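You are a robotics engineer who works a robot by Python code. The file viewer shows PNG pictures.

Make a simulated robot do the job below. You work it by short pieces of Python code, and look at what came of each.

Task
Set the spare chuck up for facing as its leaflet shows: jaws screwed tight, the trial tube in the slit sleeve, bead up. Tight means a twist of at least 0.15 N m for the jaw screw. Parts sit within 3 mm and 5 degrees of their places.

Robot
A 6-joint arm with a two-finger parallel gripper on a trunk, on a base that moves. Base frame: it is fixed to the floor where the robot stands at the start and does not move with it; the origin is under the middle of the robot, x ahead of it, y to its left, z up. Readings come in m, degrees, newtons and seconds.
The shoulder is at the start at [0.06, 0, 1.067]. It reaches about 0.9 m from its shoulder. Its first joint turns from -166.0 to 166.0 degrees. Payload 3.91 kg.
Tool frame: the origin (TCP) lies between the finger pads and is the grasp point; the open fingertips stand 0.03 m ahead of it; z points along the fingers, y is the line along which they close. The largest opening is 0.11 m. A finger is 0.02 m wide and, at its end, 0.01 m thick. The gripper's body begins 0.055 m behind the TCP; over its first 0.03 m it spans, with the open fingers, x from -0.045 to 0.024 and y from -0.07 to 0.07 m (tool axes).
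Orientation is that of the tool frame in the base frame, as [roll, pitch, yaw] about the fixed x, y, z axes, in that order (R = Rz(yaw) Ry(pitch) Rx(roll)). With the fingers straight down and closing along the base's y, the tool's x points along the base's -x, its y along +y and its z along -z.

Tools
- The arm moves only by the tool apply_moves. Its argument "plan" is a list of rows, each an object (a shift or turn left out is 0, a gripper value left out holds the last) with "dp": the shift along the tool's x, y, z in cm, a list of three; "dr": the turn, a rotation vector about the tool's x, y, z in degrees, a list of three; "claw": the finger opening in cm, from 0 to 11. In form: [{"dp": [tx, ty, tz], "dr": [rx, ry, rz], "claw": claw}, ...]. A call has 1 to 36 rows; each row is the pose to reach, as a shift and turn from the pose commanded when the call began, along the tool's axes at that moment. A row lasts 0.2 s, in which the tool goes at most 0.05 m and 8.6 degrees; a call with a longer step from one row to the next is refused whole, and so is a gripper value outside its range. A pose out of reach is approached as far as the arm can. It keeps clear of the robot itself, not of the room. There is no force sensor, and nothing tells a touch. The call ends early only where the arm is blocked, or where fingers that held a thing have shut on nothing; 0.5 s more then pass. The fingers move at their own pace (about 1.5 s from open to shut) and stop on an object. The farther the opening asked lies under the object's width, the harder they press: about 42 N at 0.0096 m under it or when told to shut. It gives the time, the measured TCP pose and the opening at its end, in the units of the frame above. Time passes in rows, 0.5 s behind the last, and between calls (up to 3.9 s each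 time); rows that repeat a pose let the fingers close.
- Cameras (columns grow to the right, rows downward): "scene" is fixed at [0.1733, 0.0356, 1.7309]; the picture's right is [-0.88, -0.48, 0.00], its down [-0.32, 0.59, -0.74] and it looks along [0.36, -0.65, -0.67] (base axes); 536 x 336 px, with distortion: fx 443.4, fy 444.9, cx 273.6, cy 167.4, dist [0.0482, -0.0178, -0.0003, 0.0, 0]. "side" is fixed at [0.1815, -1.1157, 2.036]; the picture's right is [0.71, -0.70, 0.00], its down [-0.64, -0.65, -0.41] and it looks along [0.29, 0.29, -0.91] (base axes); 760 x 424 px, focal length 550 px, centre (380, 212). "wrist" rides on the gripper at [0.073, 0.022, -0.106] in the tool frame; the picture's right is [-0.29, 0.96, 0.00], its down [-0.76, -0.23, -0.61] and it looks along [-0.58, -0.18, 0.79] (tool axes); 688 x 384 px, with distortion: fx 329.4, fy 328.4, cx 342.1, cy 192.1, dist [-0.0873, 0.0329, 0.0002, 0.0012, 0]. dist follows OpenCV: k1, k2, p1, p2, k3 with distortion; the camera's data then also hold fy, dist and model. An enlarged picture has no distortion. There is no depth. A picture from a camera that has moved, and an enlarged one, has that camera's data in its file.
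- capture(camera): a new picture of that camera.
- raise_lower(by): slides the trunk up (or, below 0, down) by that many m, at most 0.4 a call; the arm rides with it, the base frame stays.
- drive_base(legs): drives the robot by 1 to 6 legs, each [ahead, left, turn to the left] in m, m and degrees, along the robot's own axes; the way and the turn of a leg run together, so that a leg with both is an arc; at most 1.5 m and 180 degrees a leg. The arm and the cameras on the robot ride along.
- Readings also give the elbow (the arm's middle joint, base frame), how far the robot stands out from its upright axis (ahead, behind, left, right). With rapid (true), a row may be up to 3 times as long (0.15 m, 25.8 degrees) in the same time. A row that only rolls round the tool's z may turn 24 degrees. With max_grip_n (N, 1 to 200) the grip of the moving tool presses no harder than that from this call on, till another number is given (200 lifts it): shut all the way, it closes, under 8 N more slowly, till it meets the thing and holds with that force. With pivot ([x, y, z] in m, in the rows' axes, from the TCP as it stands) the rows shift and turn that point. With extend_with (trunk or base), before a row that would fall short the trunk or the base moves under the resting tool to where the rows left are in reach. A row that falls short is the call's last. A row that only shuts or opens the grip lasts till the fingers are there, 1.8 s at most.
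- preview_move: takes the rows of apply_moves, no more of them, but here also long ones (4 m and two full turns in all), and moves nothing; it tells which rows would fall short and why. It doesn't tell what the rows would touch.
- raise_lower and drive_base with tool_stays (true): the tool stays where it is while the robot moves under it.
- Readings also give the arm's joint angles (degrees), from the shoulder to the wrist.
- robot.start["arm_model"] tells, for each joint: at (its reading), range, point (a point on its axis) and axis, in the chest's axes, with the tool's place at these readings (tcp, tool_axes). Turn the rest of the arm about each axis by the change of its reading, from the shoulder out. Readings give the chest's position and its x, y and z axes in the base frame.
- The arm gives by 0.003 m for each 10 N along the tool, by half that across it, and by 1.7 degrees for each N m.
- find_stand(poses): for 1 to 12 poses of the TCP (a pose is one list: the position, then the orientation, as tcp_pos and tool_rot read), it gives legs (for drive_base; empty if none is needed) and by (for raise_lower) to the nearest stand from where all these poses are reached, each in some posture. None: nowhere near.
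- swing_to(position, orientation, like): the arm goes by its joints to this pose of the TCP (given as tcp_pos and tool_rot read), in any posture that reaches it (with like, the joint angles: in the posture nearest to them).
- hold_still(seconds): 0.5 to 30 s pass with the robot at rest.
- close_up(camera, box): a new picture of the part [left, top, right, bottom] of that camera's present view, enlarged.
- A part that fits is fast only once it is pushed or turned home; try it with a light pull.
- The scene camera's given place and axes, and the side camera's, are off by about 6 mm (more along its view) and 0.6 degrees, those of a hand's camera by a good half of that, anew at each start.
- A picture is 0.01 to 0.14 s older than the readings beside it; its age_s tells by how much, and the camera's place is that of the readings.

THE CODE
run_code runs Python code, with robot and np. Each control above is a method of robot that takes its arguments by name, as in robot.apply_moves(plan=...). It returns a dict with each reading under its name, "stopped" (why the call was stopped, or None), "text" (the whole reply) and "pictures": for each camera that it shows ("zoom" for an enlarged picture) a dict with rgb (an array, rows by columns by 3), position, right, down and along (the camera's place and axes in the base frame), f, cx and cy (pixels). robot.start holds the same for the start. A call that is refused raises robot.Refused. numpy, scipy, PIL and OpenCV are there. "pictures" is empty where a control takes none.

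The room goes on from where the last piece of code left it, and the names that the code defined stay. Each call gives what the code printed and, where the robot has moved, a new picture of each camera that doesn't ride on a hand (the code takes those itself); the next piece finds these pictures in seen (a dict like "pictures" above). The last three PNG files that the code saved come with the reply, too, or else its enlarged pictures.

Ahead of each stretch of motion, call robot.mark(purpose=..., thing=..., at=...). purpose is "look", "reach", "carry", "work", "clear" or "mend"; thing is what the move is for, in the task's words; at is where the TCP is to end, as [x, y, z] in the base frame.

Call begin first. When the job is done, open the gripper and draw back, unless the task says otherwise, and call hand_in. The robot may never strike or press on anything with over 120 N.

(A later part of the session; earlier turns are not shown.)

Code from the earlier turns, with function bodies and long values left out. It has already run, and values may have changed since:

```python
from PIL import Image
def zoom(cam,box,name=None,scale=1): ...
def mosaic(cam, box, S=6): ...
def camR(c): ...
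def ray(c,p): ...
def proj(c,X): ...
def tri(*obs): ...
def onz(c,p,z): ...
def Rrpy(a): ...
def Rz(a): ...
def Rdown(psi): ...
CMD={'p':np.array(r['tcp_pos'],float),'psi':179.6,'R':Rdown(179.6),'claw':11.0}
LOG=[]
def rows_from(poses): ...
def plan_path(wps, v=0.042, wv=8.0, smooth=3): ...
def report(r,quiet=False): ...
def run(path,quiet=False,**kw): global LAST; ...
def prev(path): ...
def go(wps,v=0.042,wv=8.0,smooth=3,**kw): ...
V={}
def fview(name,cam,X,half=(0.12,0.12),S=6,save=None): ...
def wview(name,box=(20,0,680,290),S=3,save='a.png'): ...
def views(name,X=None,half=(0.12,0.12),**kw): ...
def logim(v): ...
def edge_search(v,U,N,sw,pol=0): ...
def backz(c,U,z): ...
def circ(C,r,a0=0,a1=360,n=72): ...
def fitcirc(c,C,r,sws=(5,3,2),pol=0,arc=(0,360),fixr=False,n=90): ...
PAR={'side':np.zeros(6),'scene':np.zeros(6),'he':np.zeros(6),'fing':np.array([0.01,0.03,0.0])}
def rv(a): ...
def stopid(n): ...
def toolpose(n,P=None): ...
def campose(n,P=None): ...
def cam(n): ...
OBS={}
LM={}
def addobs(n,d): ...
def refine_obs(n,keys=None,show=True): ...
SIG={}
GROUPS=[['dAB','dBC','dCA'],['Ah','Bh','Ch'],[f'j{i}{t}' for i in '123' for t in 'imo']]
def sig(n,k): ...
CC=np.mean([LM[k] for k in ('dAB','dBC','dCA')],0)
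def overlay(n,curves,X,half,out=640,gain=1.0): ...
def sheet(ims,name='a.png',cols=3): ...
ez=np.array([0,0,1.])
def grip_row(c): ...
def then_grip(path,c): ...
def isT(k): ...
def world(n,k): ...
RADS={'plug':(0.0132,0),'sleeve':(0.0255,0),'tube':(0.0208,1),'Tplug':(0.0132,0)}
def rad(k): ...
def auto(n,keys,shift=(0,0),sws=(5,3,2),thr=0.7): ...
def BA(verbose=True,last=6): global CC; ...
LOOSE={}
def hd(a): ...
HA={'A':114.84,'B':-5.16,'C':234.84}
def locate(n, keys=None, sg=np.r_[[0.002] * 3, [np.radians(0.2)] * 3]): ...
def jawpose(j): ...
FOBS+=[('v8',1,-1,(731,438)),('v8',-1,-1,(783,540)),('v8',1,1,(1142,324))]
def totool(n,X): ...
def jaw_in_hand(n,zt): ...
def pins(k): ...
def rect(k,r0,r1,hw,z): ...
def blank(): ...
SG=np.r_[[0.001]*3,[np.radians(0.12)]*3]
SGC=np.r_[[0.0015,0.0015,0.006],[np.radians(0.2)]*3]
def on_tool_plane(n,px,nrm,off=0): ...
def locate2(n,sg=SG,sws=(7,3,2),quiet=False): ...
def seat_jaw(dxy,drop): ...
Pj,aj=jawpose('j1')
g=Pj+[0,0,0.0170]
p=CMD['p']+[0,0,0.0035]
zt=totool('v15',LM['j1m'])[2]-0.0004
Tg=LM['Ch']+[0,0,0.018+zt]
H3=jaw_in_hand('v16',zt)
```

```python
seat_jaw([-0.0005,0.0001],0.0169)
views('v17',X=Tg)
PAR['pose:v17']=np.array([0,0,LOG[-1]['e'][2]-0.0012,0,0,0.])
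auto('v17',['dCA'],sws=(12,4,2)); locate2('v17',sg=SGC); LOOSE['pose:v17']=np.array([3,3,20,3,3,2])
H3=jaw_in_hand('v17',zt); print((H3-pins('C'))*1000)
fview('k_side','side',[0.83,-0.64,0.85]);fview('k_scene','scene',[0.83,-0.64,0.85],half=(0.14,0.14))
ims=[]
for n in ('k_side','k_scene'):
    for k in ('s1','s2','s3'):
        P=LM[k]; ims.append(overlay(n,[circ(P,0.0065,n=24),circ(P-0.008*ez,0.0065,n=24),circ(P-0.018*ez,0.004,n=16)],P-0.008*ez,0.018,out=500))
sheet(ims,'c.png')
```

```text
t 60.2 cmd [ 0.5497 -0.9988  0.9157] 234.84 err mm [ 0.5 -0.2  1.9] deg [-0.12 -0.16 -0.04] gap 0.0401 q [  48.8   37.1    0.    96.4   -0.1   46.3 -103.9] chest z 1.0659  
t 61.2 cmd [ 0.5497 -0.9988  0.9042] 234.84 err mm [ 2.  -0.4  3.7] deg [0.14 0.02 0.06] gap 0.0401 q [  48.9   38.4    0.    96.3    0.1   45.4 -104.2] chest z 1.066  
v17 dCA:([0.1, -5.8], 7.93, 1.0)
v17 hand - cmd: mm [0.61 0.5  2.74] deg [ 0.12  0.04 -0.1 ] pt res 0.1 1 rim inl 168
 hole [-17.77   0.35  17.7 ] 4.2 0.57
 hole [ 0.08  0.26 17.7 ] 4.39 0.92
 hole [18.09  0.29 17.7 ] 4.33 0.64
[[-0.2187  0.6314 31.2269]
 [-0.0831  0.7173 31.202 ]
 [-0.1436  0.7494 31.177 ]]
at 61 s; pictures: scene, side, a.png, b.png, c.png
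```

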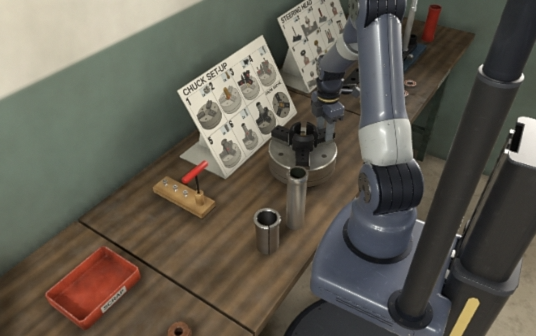

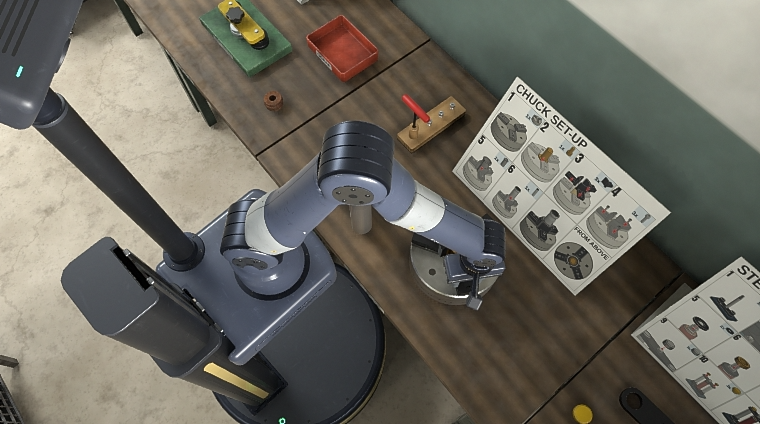

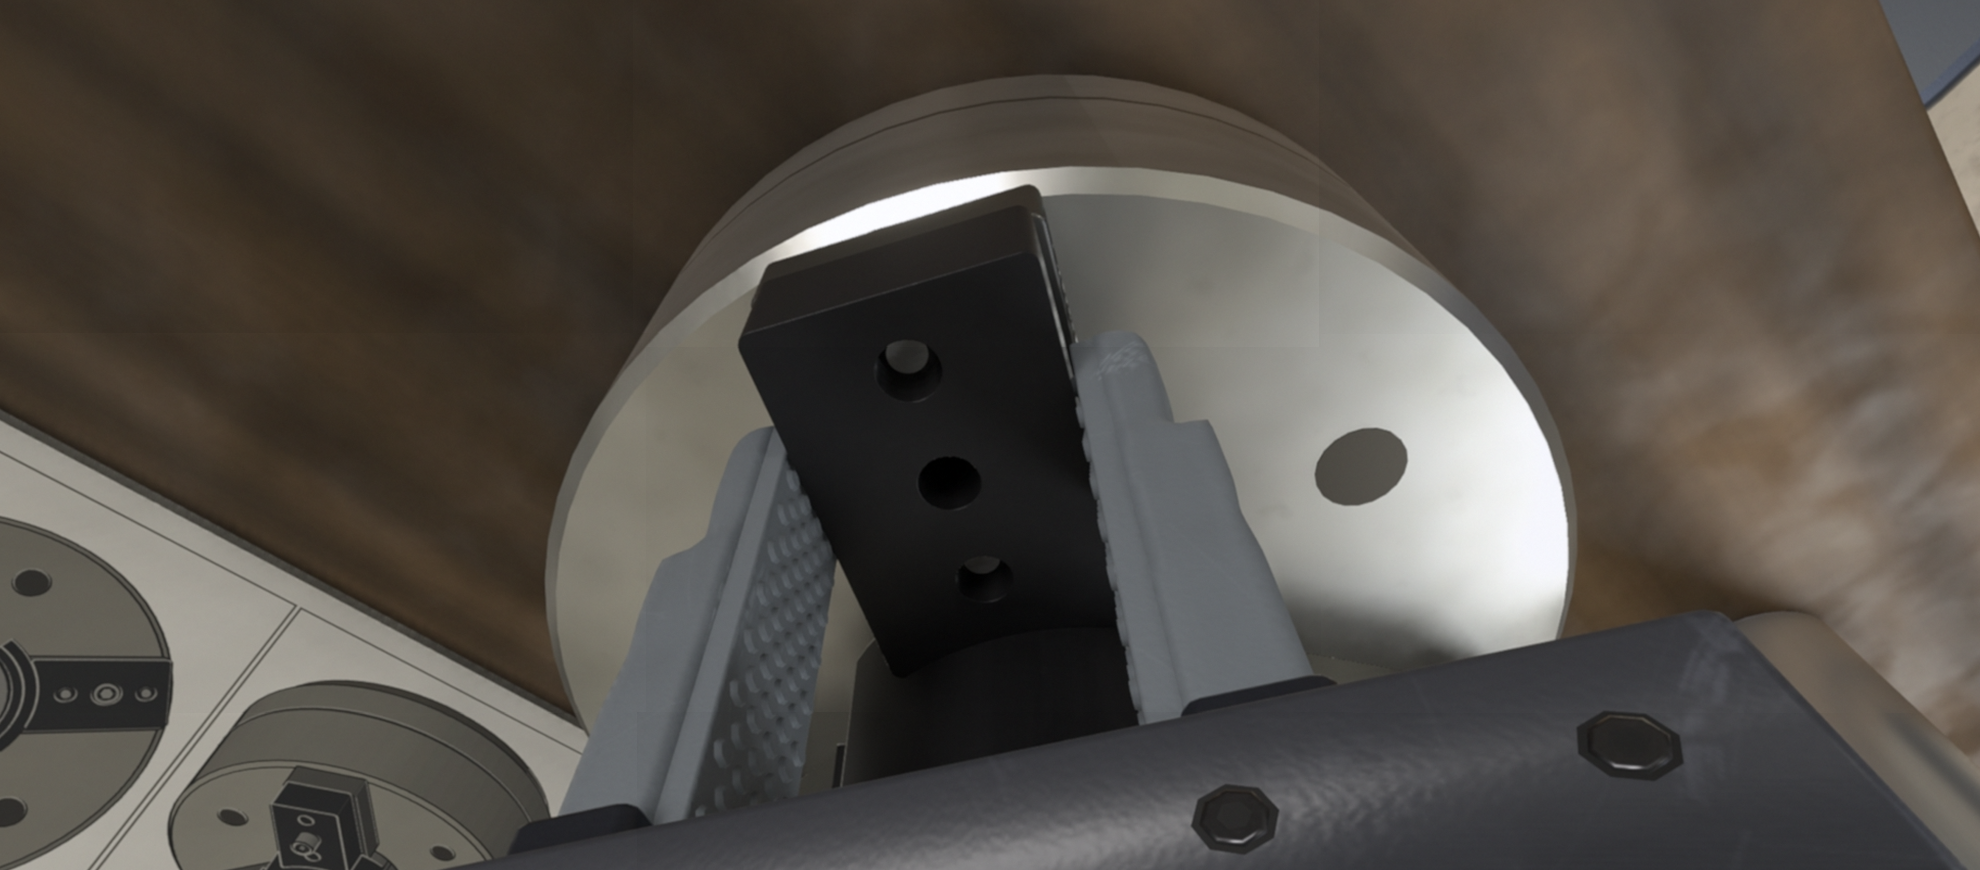

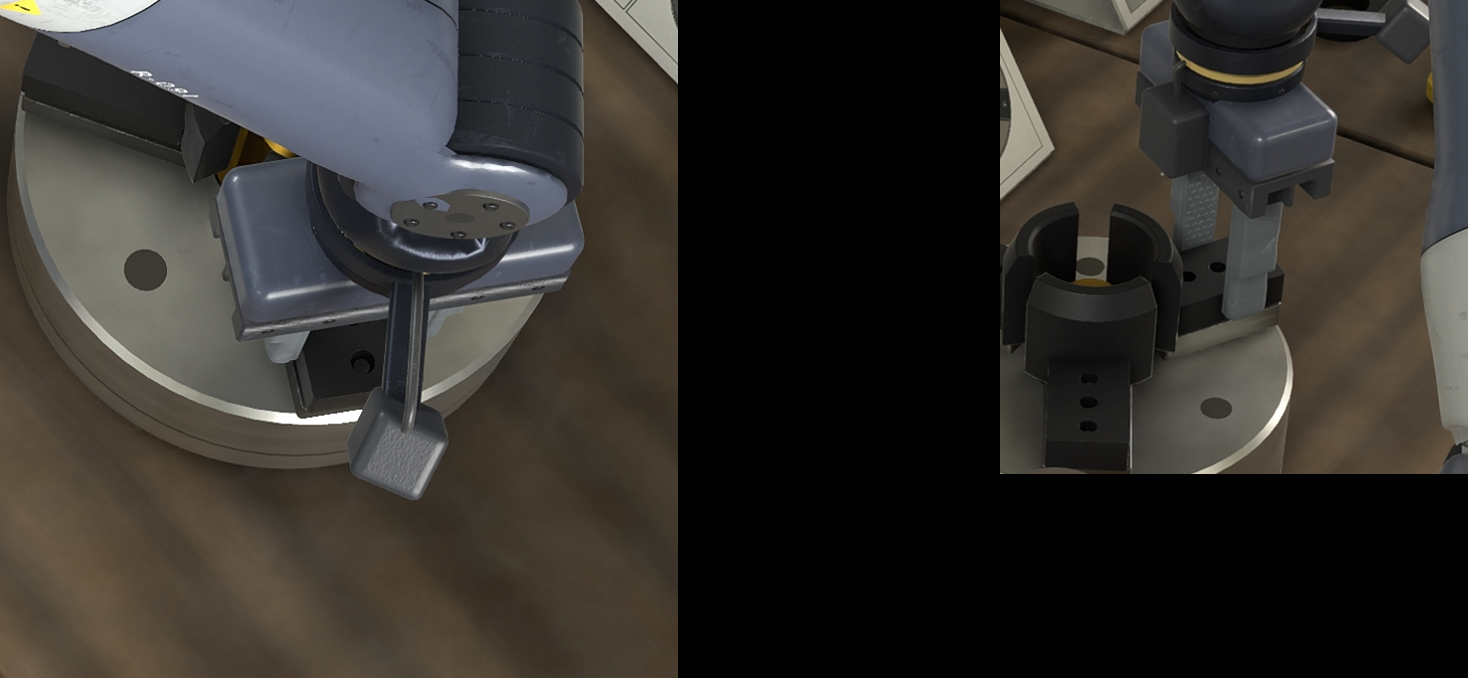

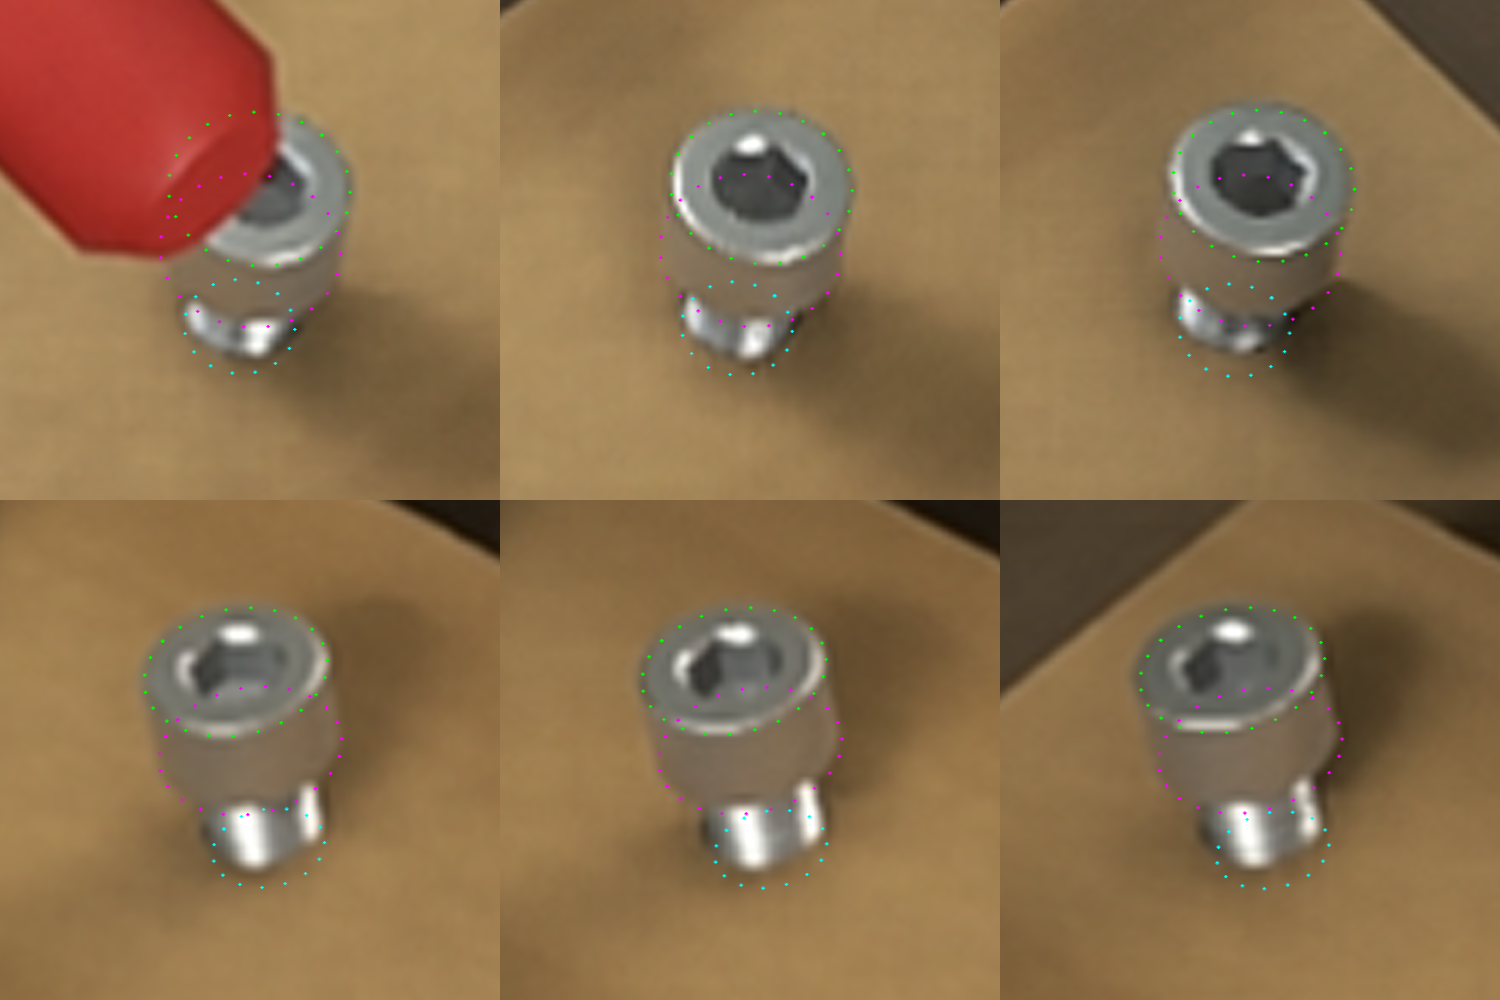

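```python
for k in ('s1','s2','s3'): RADS[k]=(0.0063,0)
p=CMD['p']+[0,0,0.0025]
robot.mark(purpose='clear',thing='third jaw',at=[*p[:2],0.975])
run([(p,CMD['psi'],None),(p,CMD['psi'],5.2)])
g=LM['s2']+[0,0,0.023]
robot.mark(purpose='reach',thing='first jaw screw',at=g.tolist())
pth=plan_path([([*p[:2],0.935],CMD['psi'],None,0.025),([*p[:2],0.995],237,None,0.03),([*g[:2],0.99],264,2.6),([*g[:2],0.89],265,None,0.035),(g+[0,0,0.016],265,None,0.015)],smooth=2,wv=8.4)
run(pth)
views('v18',X=LM['s2']+[-0.03,0,0.05])
```

```text
t 62.3 cmd [ 0.5497 -0.9988  0.9067] 234.84 err mm [1.8 1.4 0.2] deg [ 0.22 -0.03  0.06] gap 0.0518 q [  48.8   38.4    0.    96.4    0.3   45.3 -104.2] chest z 1.0659  
t 67.2 cmd [ 0.8617 -0.6436  0.8566] 265.0 err mm [1.5 3.  1.2] deg [-0.18  0.22  0.2 ] gap 0.0256 q [ -4.2  63.3   0.   56.4  -0.1  60.3 -81.3] chest z 1.067
at 67 s; pictures: scene, side, a.png, b.png
```

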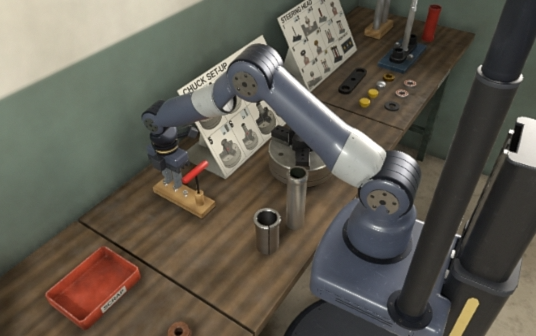

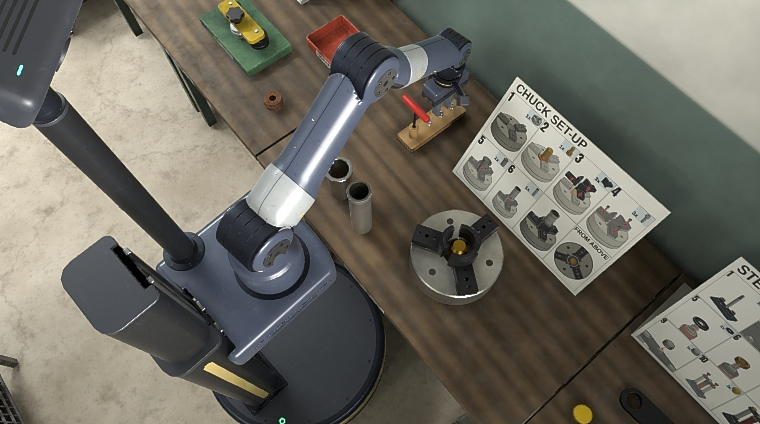

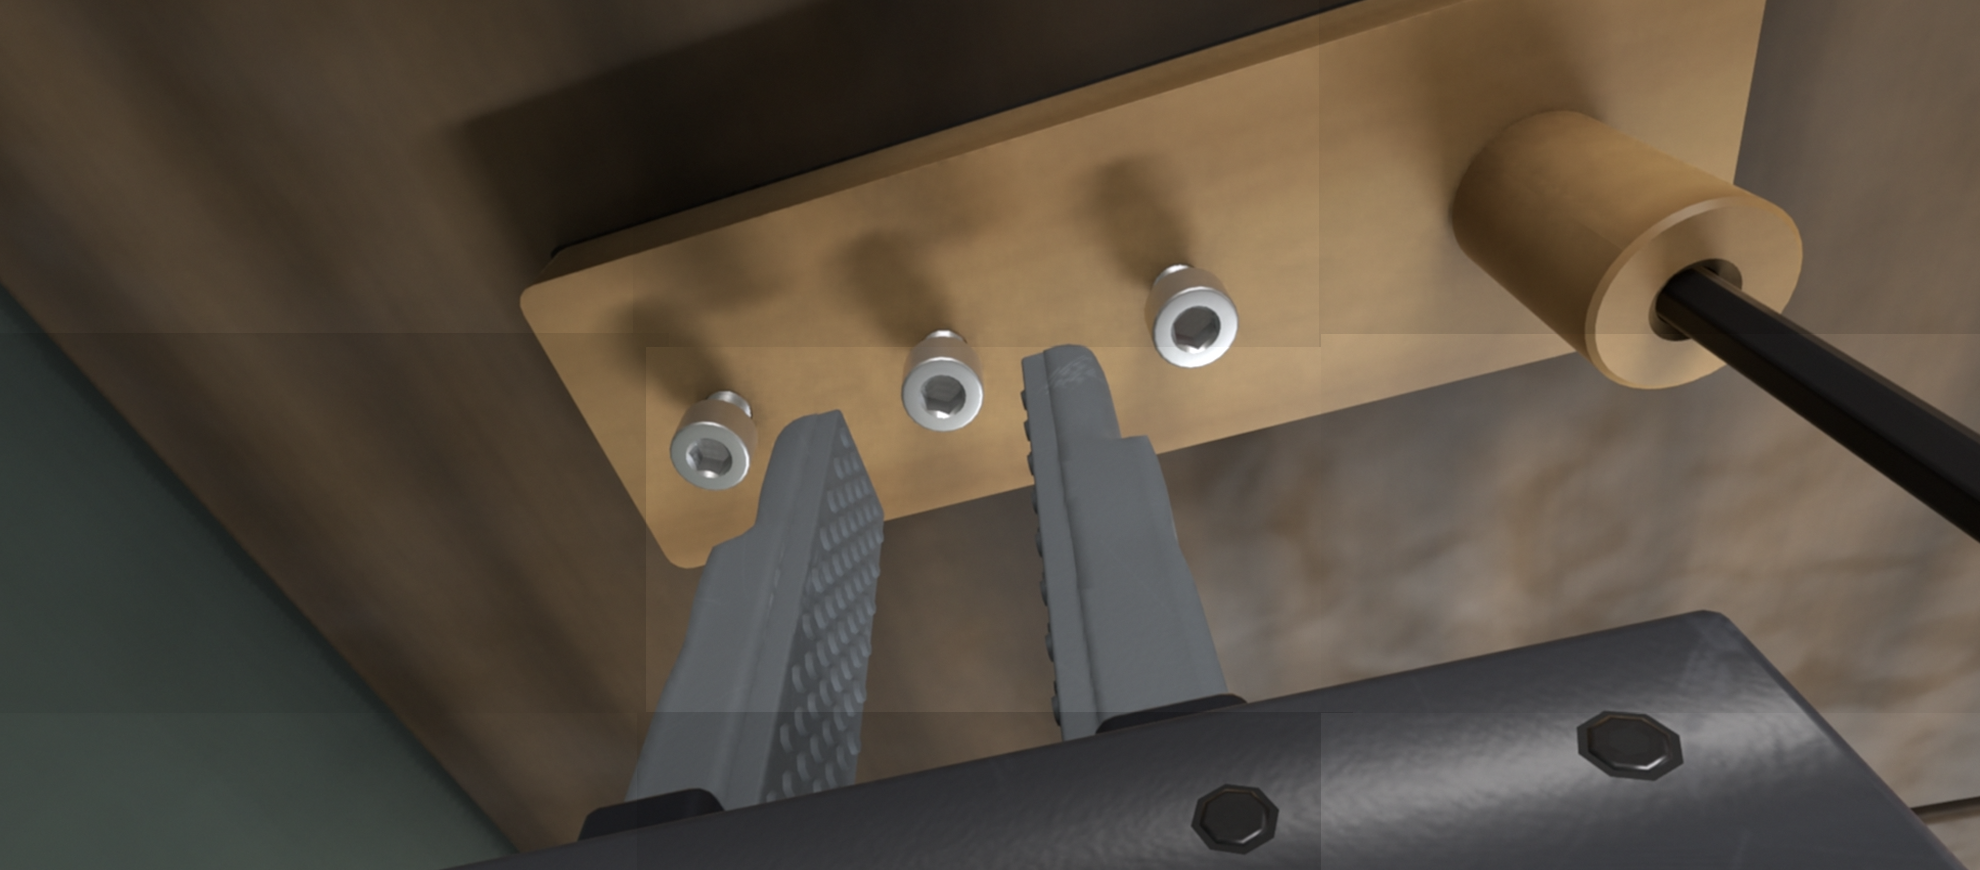

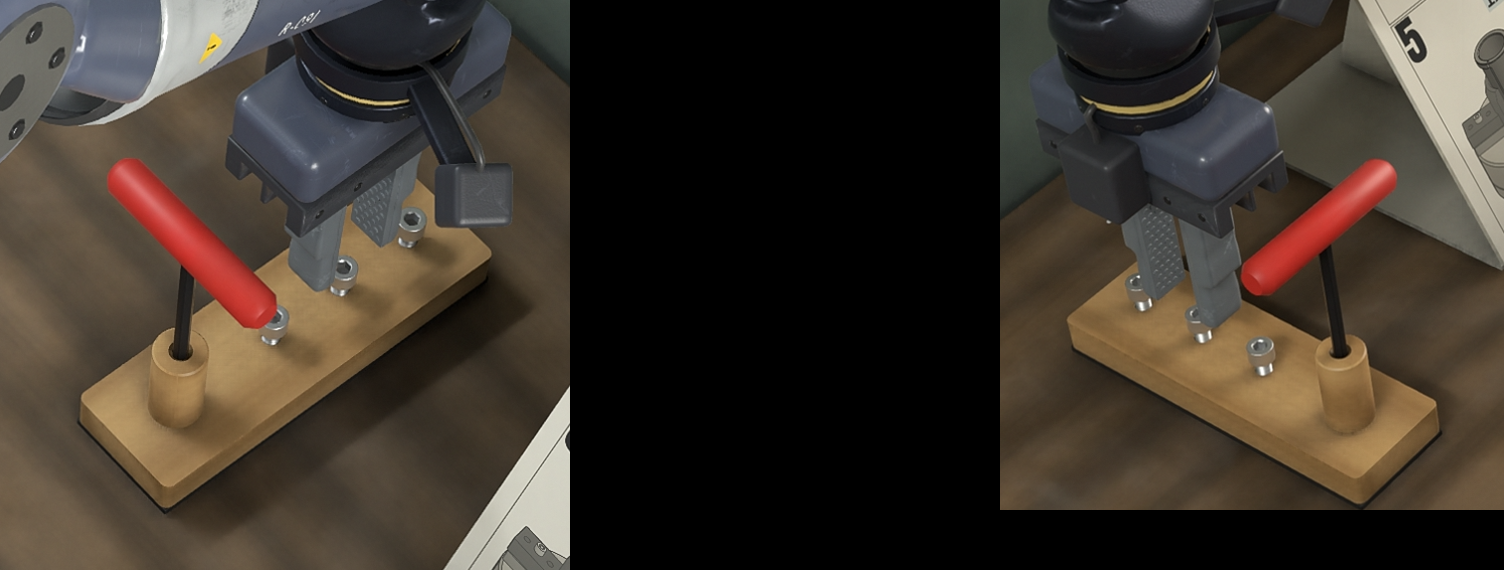

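```python
for k in ('s1','s2','s3'): RADS[k]=(0.0064,0)
addobs('v18',dict(s1=(1195,326),s2=(942,396),s3=(710,455),post=(1695,299))); refine_obs('v18',['s1','s2','s3'])
for n in ('side0','scene0'): refine_obs(n,['s1','s2','s3'])
for k in ('s1','s2','s3'):
    for n in ('v18','side0','scene0'): SIG[n,k]=0.5
SIG['side0','s1']=2
FOBS+=[('v18',1,-1,(839,410)),('v18',-1,-1,(885,511)),('v18',1,1,(1022,357))]
sd=BA(last=3)
for k in ('s1','s2','s3','post'): print(k,LM[k],totool('v18',LM[k])*1000)
print(np.linalg.norm(LM['s1']-LM['s3']))
ims=[]
for k in ('s1','s2','s3'):
    P=LM[k]; ims.append(overlay('v18',[circ(P,0.0065,n=24),circ(P-0.008*ez,0.0065,n=24),circ(P-0.016*ez,0.004,n=16)],P-0.006*ez,0.014,out=500))
sheet(ims,'c.png')
```

```text
v18 s1 [0.6 3.2] 6.1 0.9
v18 s2 [-0.6 -1.4] 6.4 0.84
v18 s3 [-0.9  1.1] 6.47 0.92
side0 s3 [-0.5 -1. ] 6.59 0.93
side0 s2 [0.1 0.5] 6.56 0.93
side0 s1 [-1.4 -0.7] 6.69 0.73
scene0 s3 [-1.  -0.5] 6.72 0.91
scene0 s2 [-1.1 -0.9] 6.71 0.91
scene0 s1 [-1.6 -0.4] 6.69 0.96
v16 rms 0.02 {} [ 0.71 -0.49 -0.3  -0.01 -0.11 -0.04]
v17 rms 0.0 {} [ 0.42  0.34  2.69  0.12  0.03 -0.09]
v18 rms 0.05 {} [-0.15  2.33  0.84  0.01  0.    0.  ]
he [-1.9095  1.8368  5.101 ] [-0.0788 -0.2665 -0.0853] sd [0.2407 0.1569 0.6203] [0.0526 0.0686 0.0515]
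fing [0.0098 0.0296 0.0011] G [-0.0263 -0.0193] [0.0618 0.0471]
CC [ 593.2494 -937.7134  858.0354]
s1 [ 0.822  -0.6398  0.8177] [ 2.0247 39.5037 39.6701]
s2 [ 0.8619 -0.6438  0.8174] [ 2.5439 -0.5466 39.9923]
s3 [ 0.9017 -0.6476  0.8173] [  2.8521 -40.5923  40.1369]
post [ 0.7675 -0.6349  0.8448] [ 1.8827 94.2383 12.5564]
0.08010167005247194
at 67 s; pictures: c.png
```

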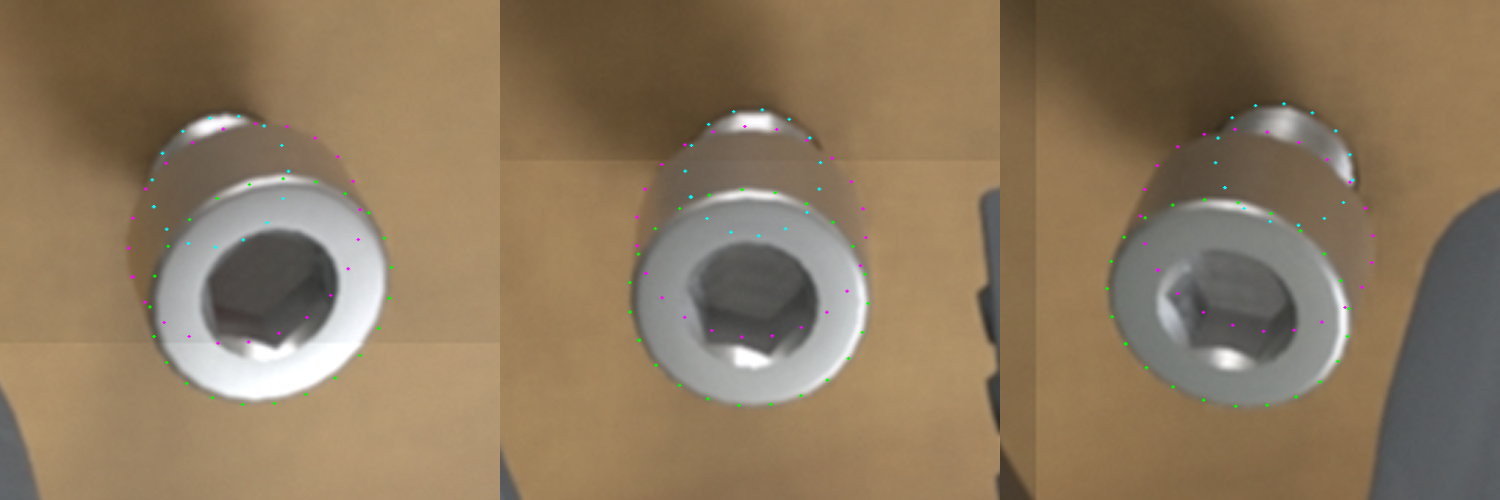

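```python
t=totool('v18',LM['s2']); p1=CMD['p']+CMD['R']@(t-[0,0,0.0228])
go([([*p1[:2],p1[2]+0.008],265,2.0,0.004),(p1,265,None,0.005)],smooth=1)
def wz(name,save='a.png'):
    # one sharp enlarged wrist picture around the fingertips
    z=dict(zoom('wrist',[280,108,394,172])); z['cam']='wrist'; z['cp']=CMD['p'].copy(); z['cR']=CMD['R'].copy(); z['log']=LOG[-1]; V[name]=z
    if save: Image.fromarray(z['rgb']).save(save)
    return z
wview('v19'); PAR['pose:v19']=PAR['pose:v18'].copy()
auto('v19',['s1','s2','s3'],sws=(10,4,2),thr=0.6); locate('v19',sg=np.r_[[0.002]*3,[np.radians(0.12)]*3]); print(totool('v19',LM['s2'])*1000)
```

```text
t 68.5 cmd [ 0.862  -0.6462  0.8394] 265.0 err mm [2.8 2.4 2.6] deg [ 0.09 -0.11  0.1 ] gap 0.0203 q [ -3.8  64.9   0.   56.6   0.1  58.3 -81.8] chest z 1.067  
v19 s1:([2.8, -1.0], 6.08, 0.79); s2:([4.8, -0.6], 6.17, 0.89); s3:([3.9, -2.9], 6.44, 0.89)
v19 hand - cmd: mm [0.33 2.02 1.4 ] deg [ 0.   -0.01  0.02] res 0.6 3
[-0.274   0.5052 23.3612]
at 69 s; pictures: scene, side, a.png
```

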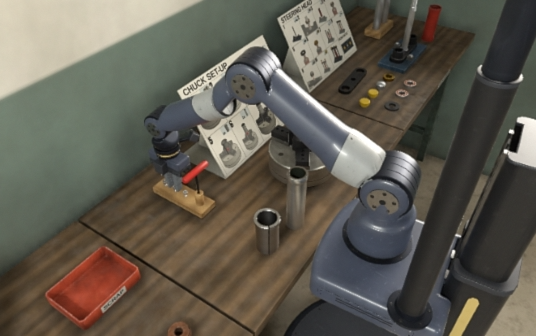

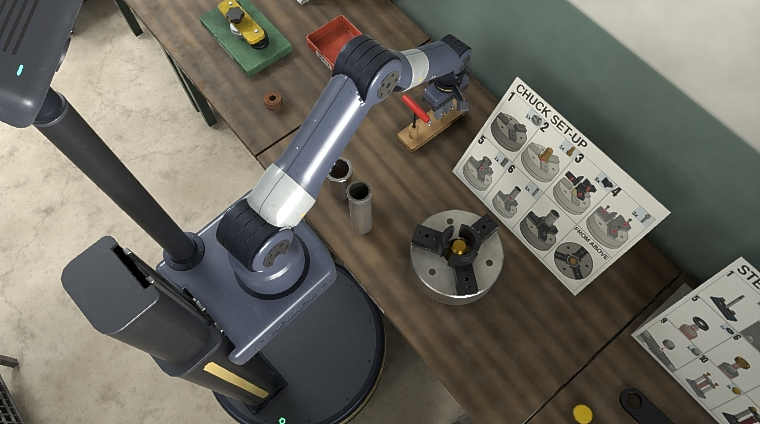

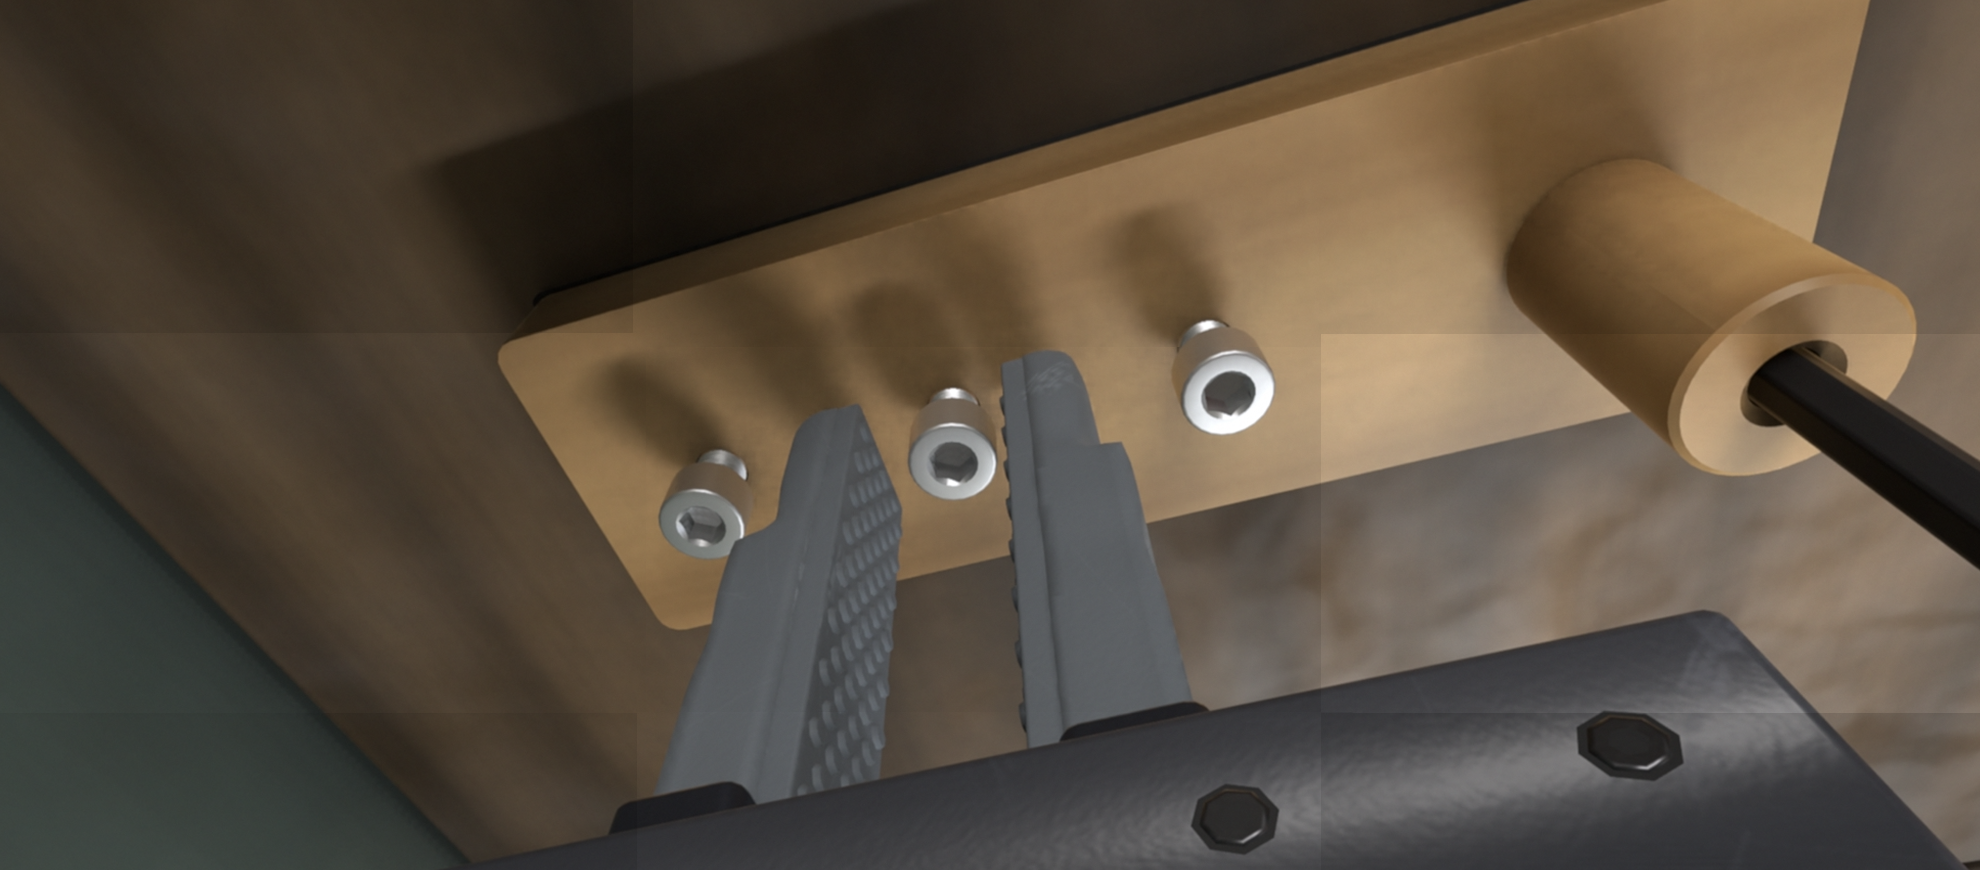

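```python
run(grip_row(0.2))
ZJ=CC[2]+0.0315
HOLE={k:np.array([*(CC+0.075*hd(HA[k]))[:2],ZJ]) for k in 'ABC'}
Tg=HOLE['A']+[0,0,0.0645]; p=CMD['p'].copy()
robot.mark(purpose='carry',thing='first jaw screw',at=(HOLE['A']+[0,0,0.038]).tolist())
go([(p+[0,0,0.03],265,None,0.012),([*p[:2],0.91],265,None,0.035),([p[0]-0.01,p[1]-0.005,1.01],270,None),([*Tg[:2],1.005],315,None),(Tg+[0,0,0.01],315,None,0.02),(Tg,315,None,0.006)],smooth=2)
views('v20',X=HOLE['A']+[0,0,0.03])
```

```text
t 69.3 cmd [ 0.862  -0.6462  0.8394] 265.0 err mm [2.8 2.3 2.8] deg [-0.01 -0.1   0.1 ] gap 0.0114 q [ -3.8  64.9   0.   56.6   0.1  58.4 -81.7] chest z 1.067  
t 73.8 cmd [ 0.5617 -0.8697  0.954 ] 315.0 err mm [2.  0.9 1.9] deg [ 0.  -0.   0.2] gap 0.0114 q [  32.9   23.7    0.   109.4    0.    47.  -168.4] chest z 1.0664
at 74 s; pictures: scene, side, a.png, b.png
```

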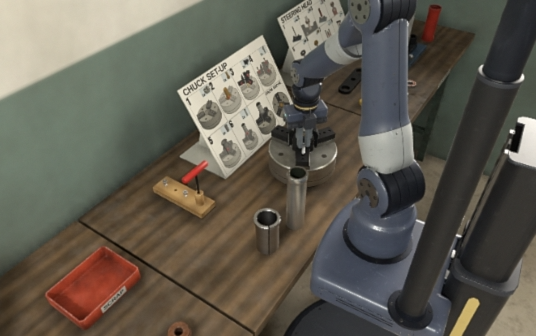

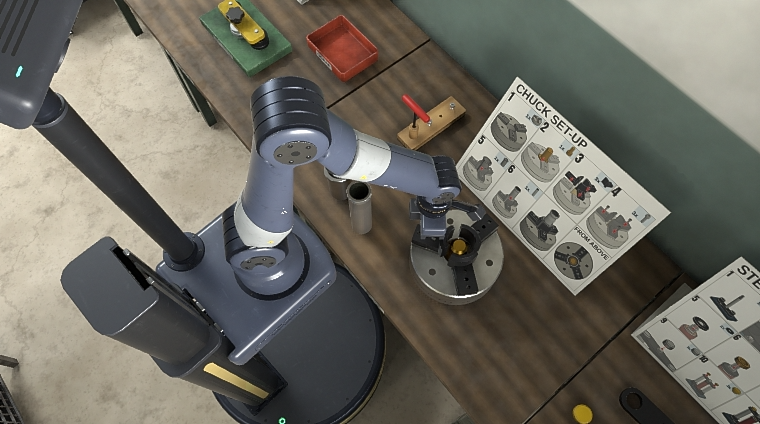

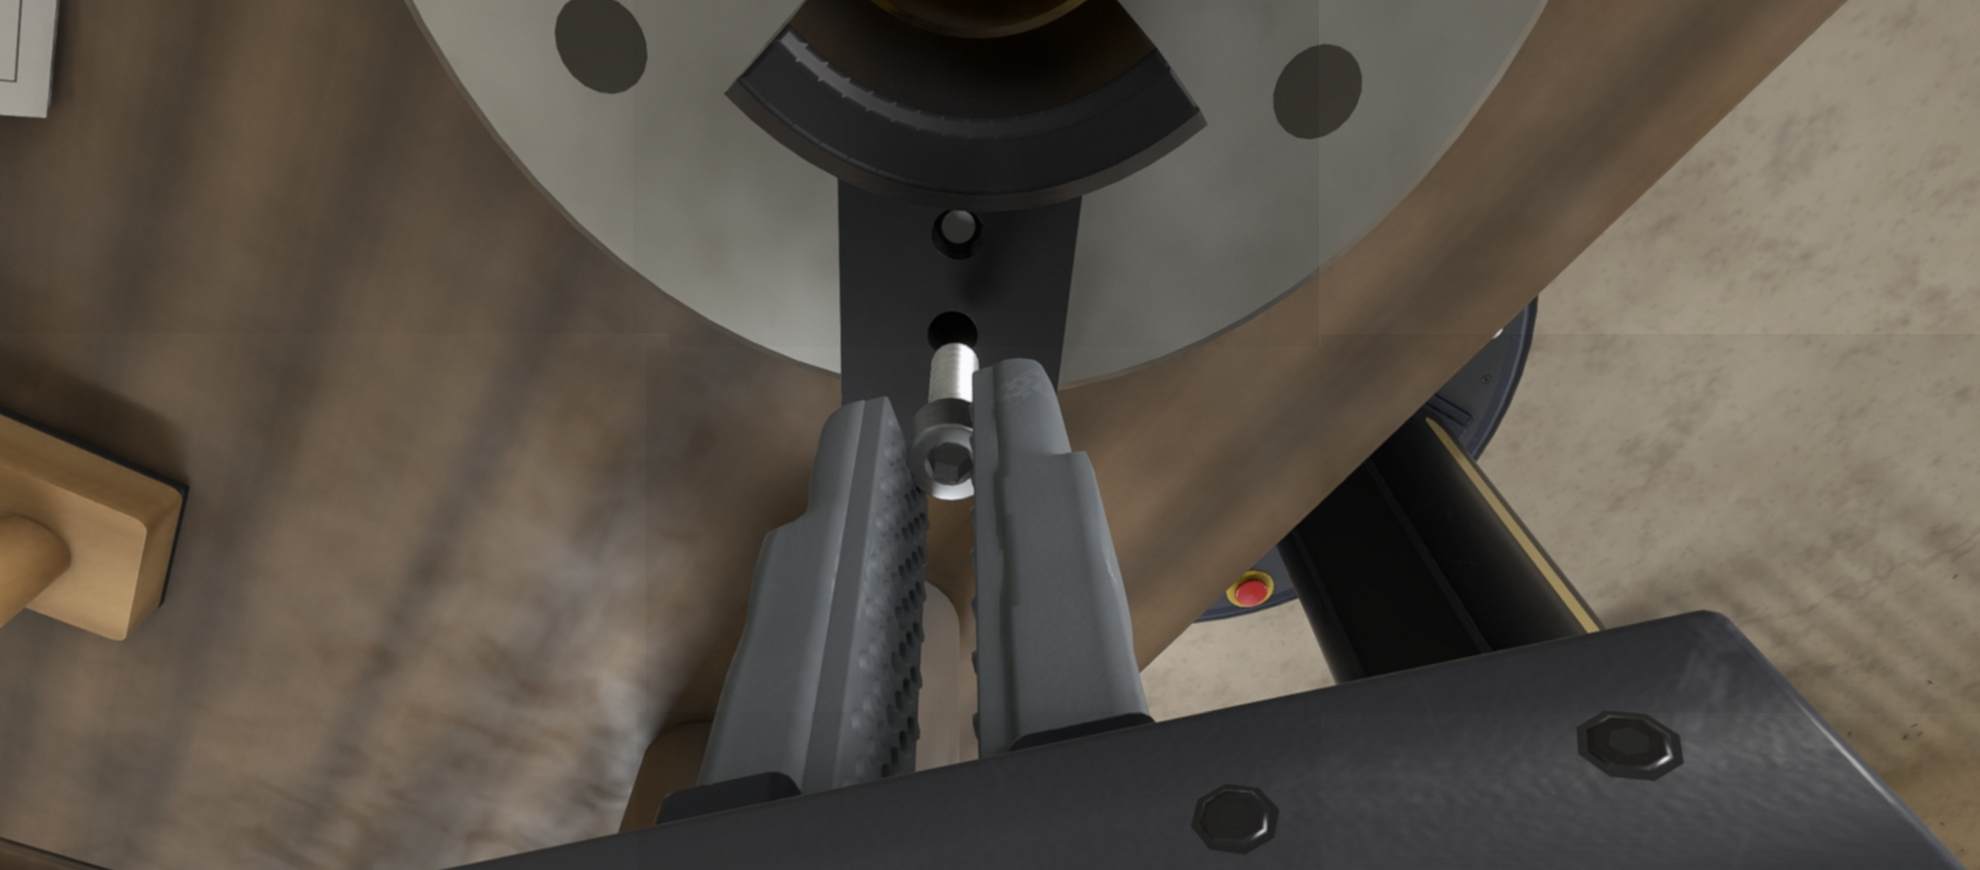

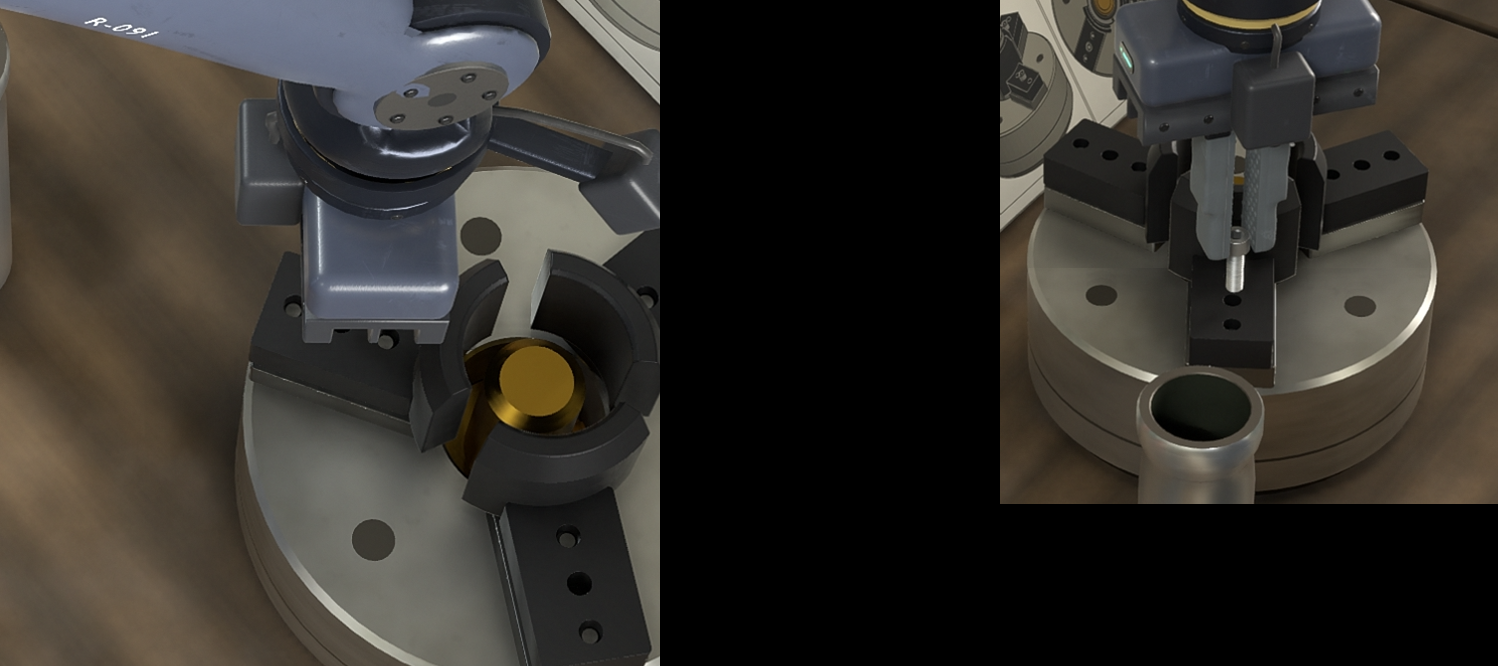

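```python
for k in 'ABC':
    for t,rr in zip('imo',(0.057,0.075,0.093)):
        LM['J'+k+t]=np.array([*(CC+rr*hd(HA[k]))[:2],ZJ]); RADS['J'+k+t]=(0.0043,1)
auto('v20',['dAB','dCA'],sws=(12,4,2)); locate2('v20'); auto('v20',['JAm','JAi'],thr=0.6)
auto('v20_scene',['JAm','JAo','JBm','JBo','JCm','JCo']); auto('v20_side',['JCm'])
locate2('v20')
print('hole',[ (onz(cam(n),OBS[n,k],ZJ)-LM[k])*1000 for n,k in OBS if k in('JAm','JBm','JCm')])
wz('v20_z',None)
def screw_curves(n,t,L=0.025):
    p,R=toolpose(n); P=p+R@t; a=R[:,2]
    return [circ(P,0.0064,n=24),circ(P+0.008*a,0.0065,n=24),circ(P+(0.008+L-0.001)*a,0.004,n=16)]
p,R=toolpose('v20'); f=fitcirc(cam('v20_z'),p+R@[0,0,0.0234],0.0064,sws=(8,4,3),fixr=True); ts=totool('v20',f['C']); print('head in tool',ts*1000,f['inl'])
print('hole in tool',totool('v20',HOLE['A'])*1000)
cs=screw_curves('v20',ts)+[circ(HOLE['A'],0.0044,n=20)]
sheet([overlay(n,cs,HOLE['A']+[0,0,0.022],0.025,gain=1.3) for n in ('v20_z','v20_scene')],cols=2)
```

```text
v20 dAB:([0.9, -6.7], 7.94, 0.81); dCA:([0.5, -4.6], 7.92, 1.0)
v20 hand - cmd: mm [-0.35  0.91  0.49] deg [-0.11 -0.01  0.14] pt res 1.2 2 rim inl 84
v20 JAm:([0.6, -2.0], 4.38, 0.81); JAi:([0.4, -2.3], 4.32, 0.72)
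v20_scene JAm:([0.2, -0.9], 4.25, 0.89); JAo:([0.4, -1.1], 4.05, 0.96); JBm:([0.6, 0.2], 4.14, 1.0); JBo:([0.7, 0.1], 4.02, 0.92); JCm:([-0.3, 0.1], 4.14, 1.0); JCo:([-0.5, -0.0], 4.0, 0.97)
v20_side JCm:([-0.7, -1.1], 4.36, 1.0)
v20 hand - cmd: mm [-0.56  1.66  0.45] deg [-0.52 -0.14  0.15] pt res 2.4 4 rim inl 71
hole [array([ 0.02  , -0.1201,  0.    ]), array([ 0.2071, -0.6911,  0.    ]), array([-0.3516,  0.0179,  0.    ]), array([0.0931, 0.1201, 0.    ]), array([0.1267, 0.4267, 0.    ])]
head in tool [-0.1418  0.1945 23.3997] 0.4222222222222222
hole in tool [ 1.0349  0.4816 64.9613]
at 74 s; pictures: a.png
```

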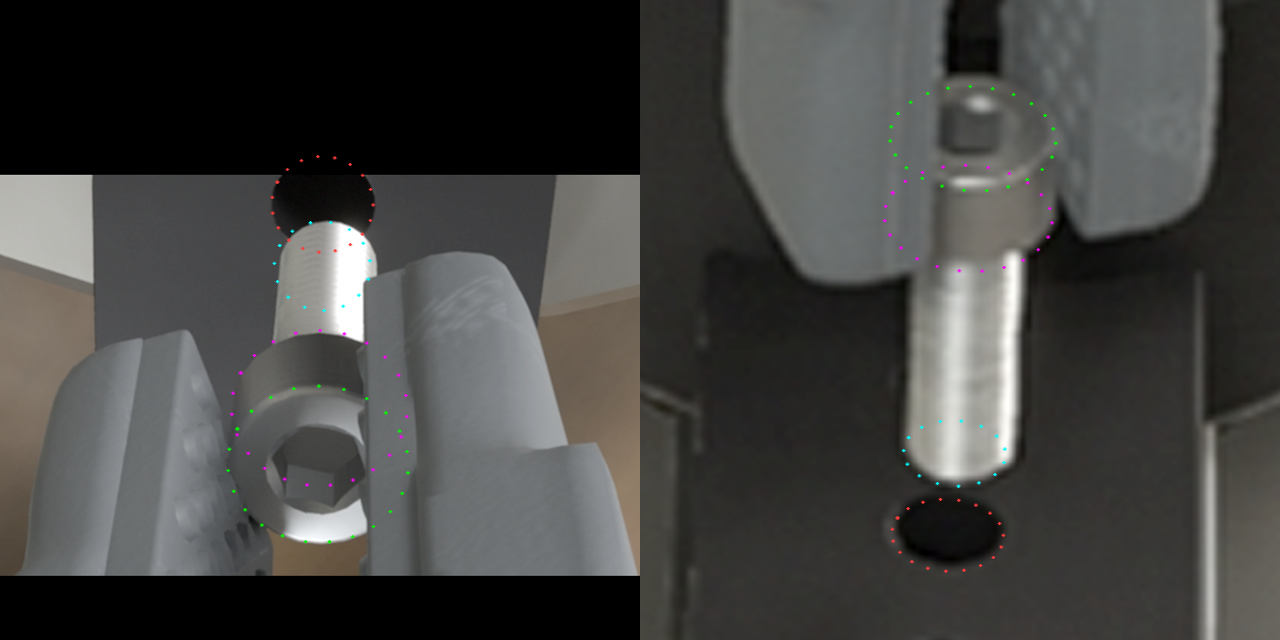

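```python
fview('w_side','side',CC+[0,0,0.03],half=(0.13,0.13))
ZJ=CC[2]+0.032
for k in LM:
    if k[0]=='J': LM[k][2]=ZJ
auto('w_side',['JBm','JCm','JBo','JCo','JCi','JBi','JAo'],thr=0.75)
GROUPS.append(['JAm','JAo','JAi','JBm','JBo','JCm','JCo'])
sd=BA(last=5)
ZJ=LM['JAm'][2]
for k in 'ABC':
    HOLE[k]=LM['J'+k+'m'].copy(); print(k,(HOLE[k]-CC-0.075*hd(HA[k]))*1000)
p,R=toolpose('v20'); f=fitcirc(cam('v20_z'),p+R@[0,0,0.0234],0.0064,sws=(8,4,3),fixr=True); ts=totool('v20',f['C']); print('head in tool',ts*1000,f['inl'])
print('hole in tool',totool('v20',HOLE['A'])*1000)
cs=screw_curves('v20',ts)+[circ(HOLE['A'],0.0044,n=20)]
def tpts(n,a): p,R=toolpose(n); return p+np.array(a)@R.T
g_=0.0057
fing=[tpts('v20',[[sx*0.01,sy*(g_+a),b] for a,b in ((0,0.03),(0.01,0.03),(0.01,0.008),(0.015,0.008),(0.015,-0.04))]) for sx in (1,-1) for sy in (1,-1)]
wall=[circ(CC+[0,0,0.032],0.043,n=60),circ(CC+[0,0,0.06],0.043,n=60),circ(CC+[0,0,0.072],0.030,n=60)]
sheet([overlay('v20_scene',cs,HOLE['A']+[0,0,0.022],0.025,gain=1.3),overlay('v20',fing,HOLE['A']+[0,0,0.05],0.04,gain=1.3),overlay('w_side',wall,CC+[0,0,0.05],0.06,gain=1.8)])
```

```text
w_side JBm:([-1.5, 0.3], 4.35, 1.0); JCm:([-0.8, -0.7], 4.36, 1.0); JBo:([-0.8, -1.7], 3.52, 0.71) REJ; JCo:([-0.9, -0.5], 4.34, 0.8); JCi:([-0.8, -0.1], 4.32, 0.78); JBi:([-1.5, 0.8], 4.33, 0.71) REJ; JAo:([1.0, 1.4], 4.37, 0.57) REJ
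v19 rms - {} [ 0.35  1.75  1.    0.   -0.01  0.02]
v20 rms 0.02 {} [-0.47  1.29  0.31 -0.44 -0.11  0.14]
v20_scene rms 0.08 {} 
v20_side rms 0.02 {} 
w_side rms 0.06 {} 
he [-2.0196  1.8328  5.009 ] [-0.0705 -0.2596 -0.0802] sd [0.2332 0.1528 0.6921] [0.0512 0.0662 0.0502]
fing [0.0098 0.0294 0.0011] G [-0.013  -0.0075] [0.0592 0.0464]
CC [ 593.2304 -937.8094  858.0586]
A [ 0.1177 -0.3525 31.7731]
B [-0.4373  0.3143 31.7846]
C [ 0.031   0.423  31.7528]
head in tool [-0.2648  0.1395 23.3988] 0.3888888888888889
hole in tool [ 1.191   0.5711 64.5287]
at 74 s; pictures: a.png
```

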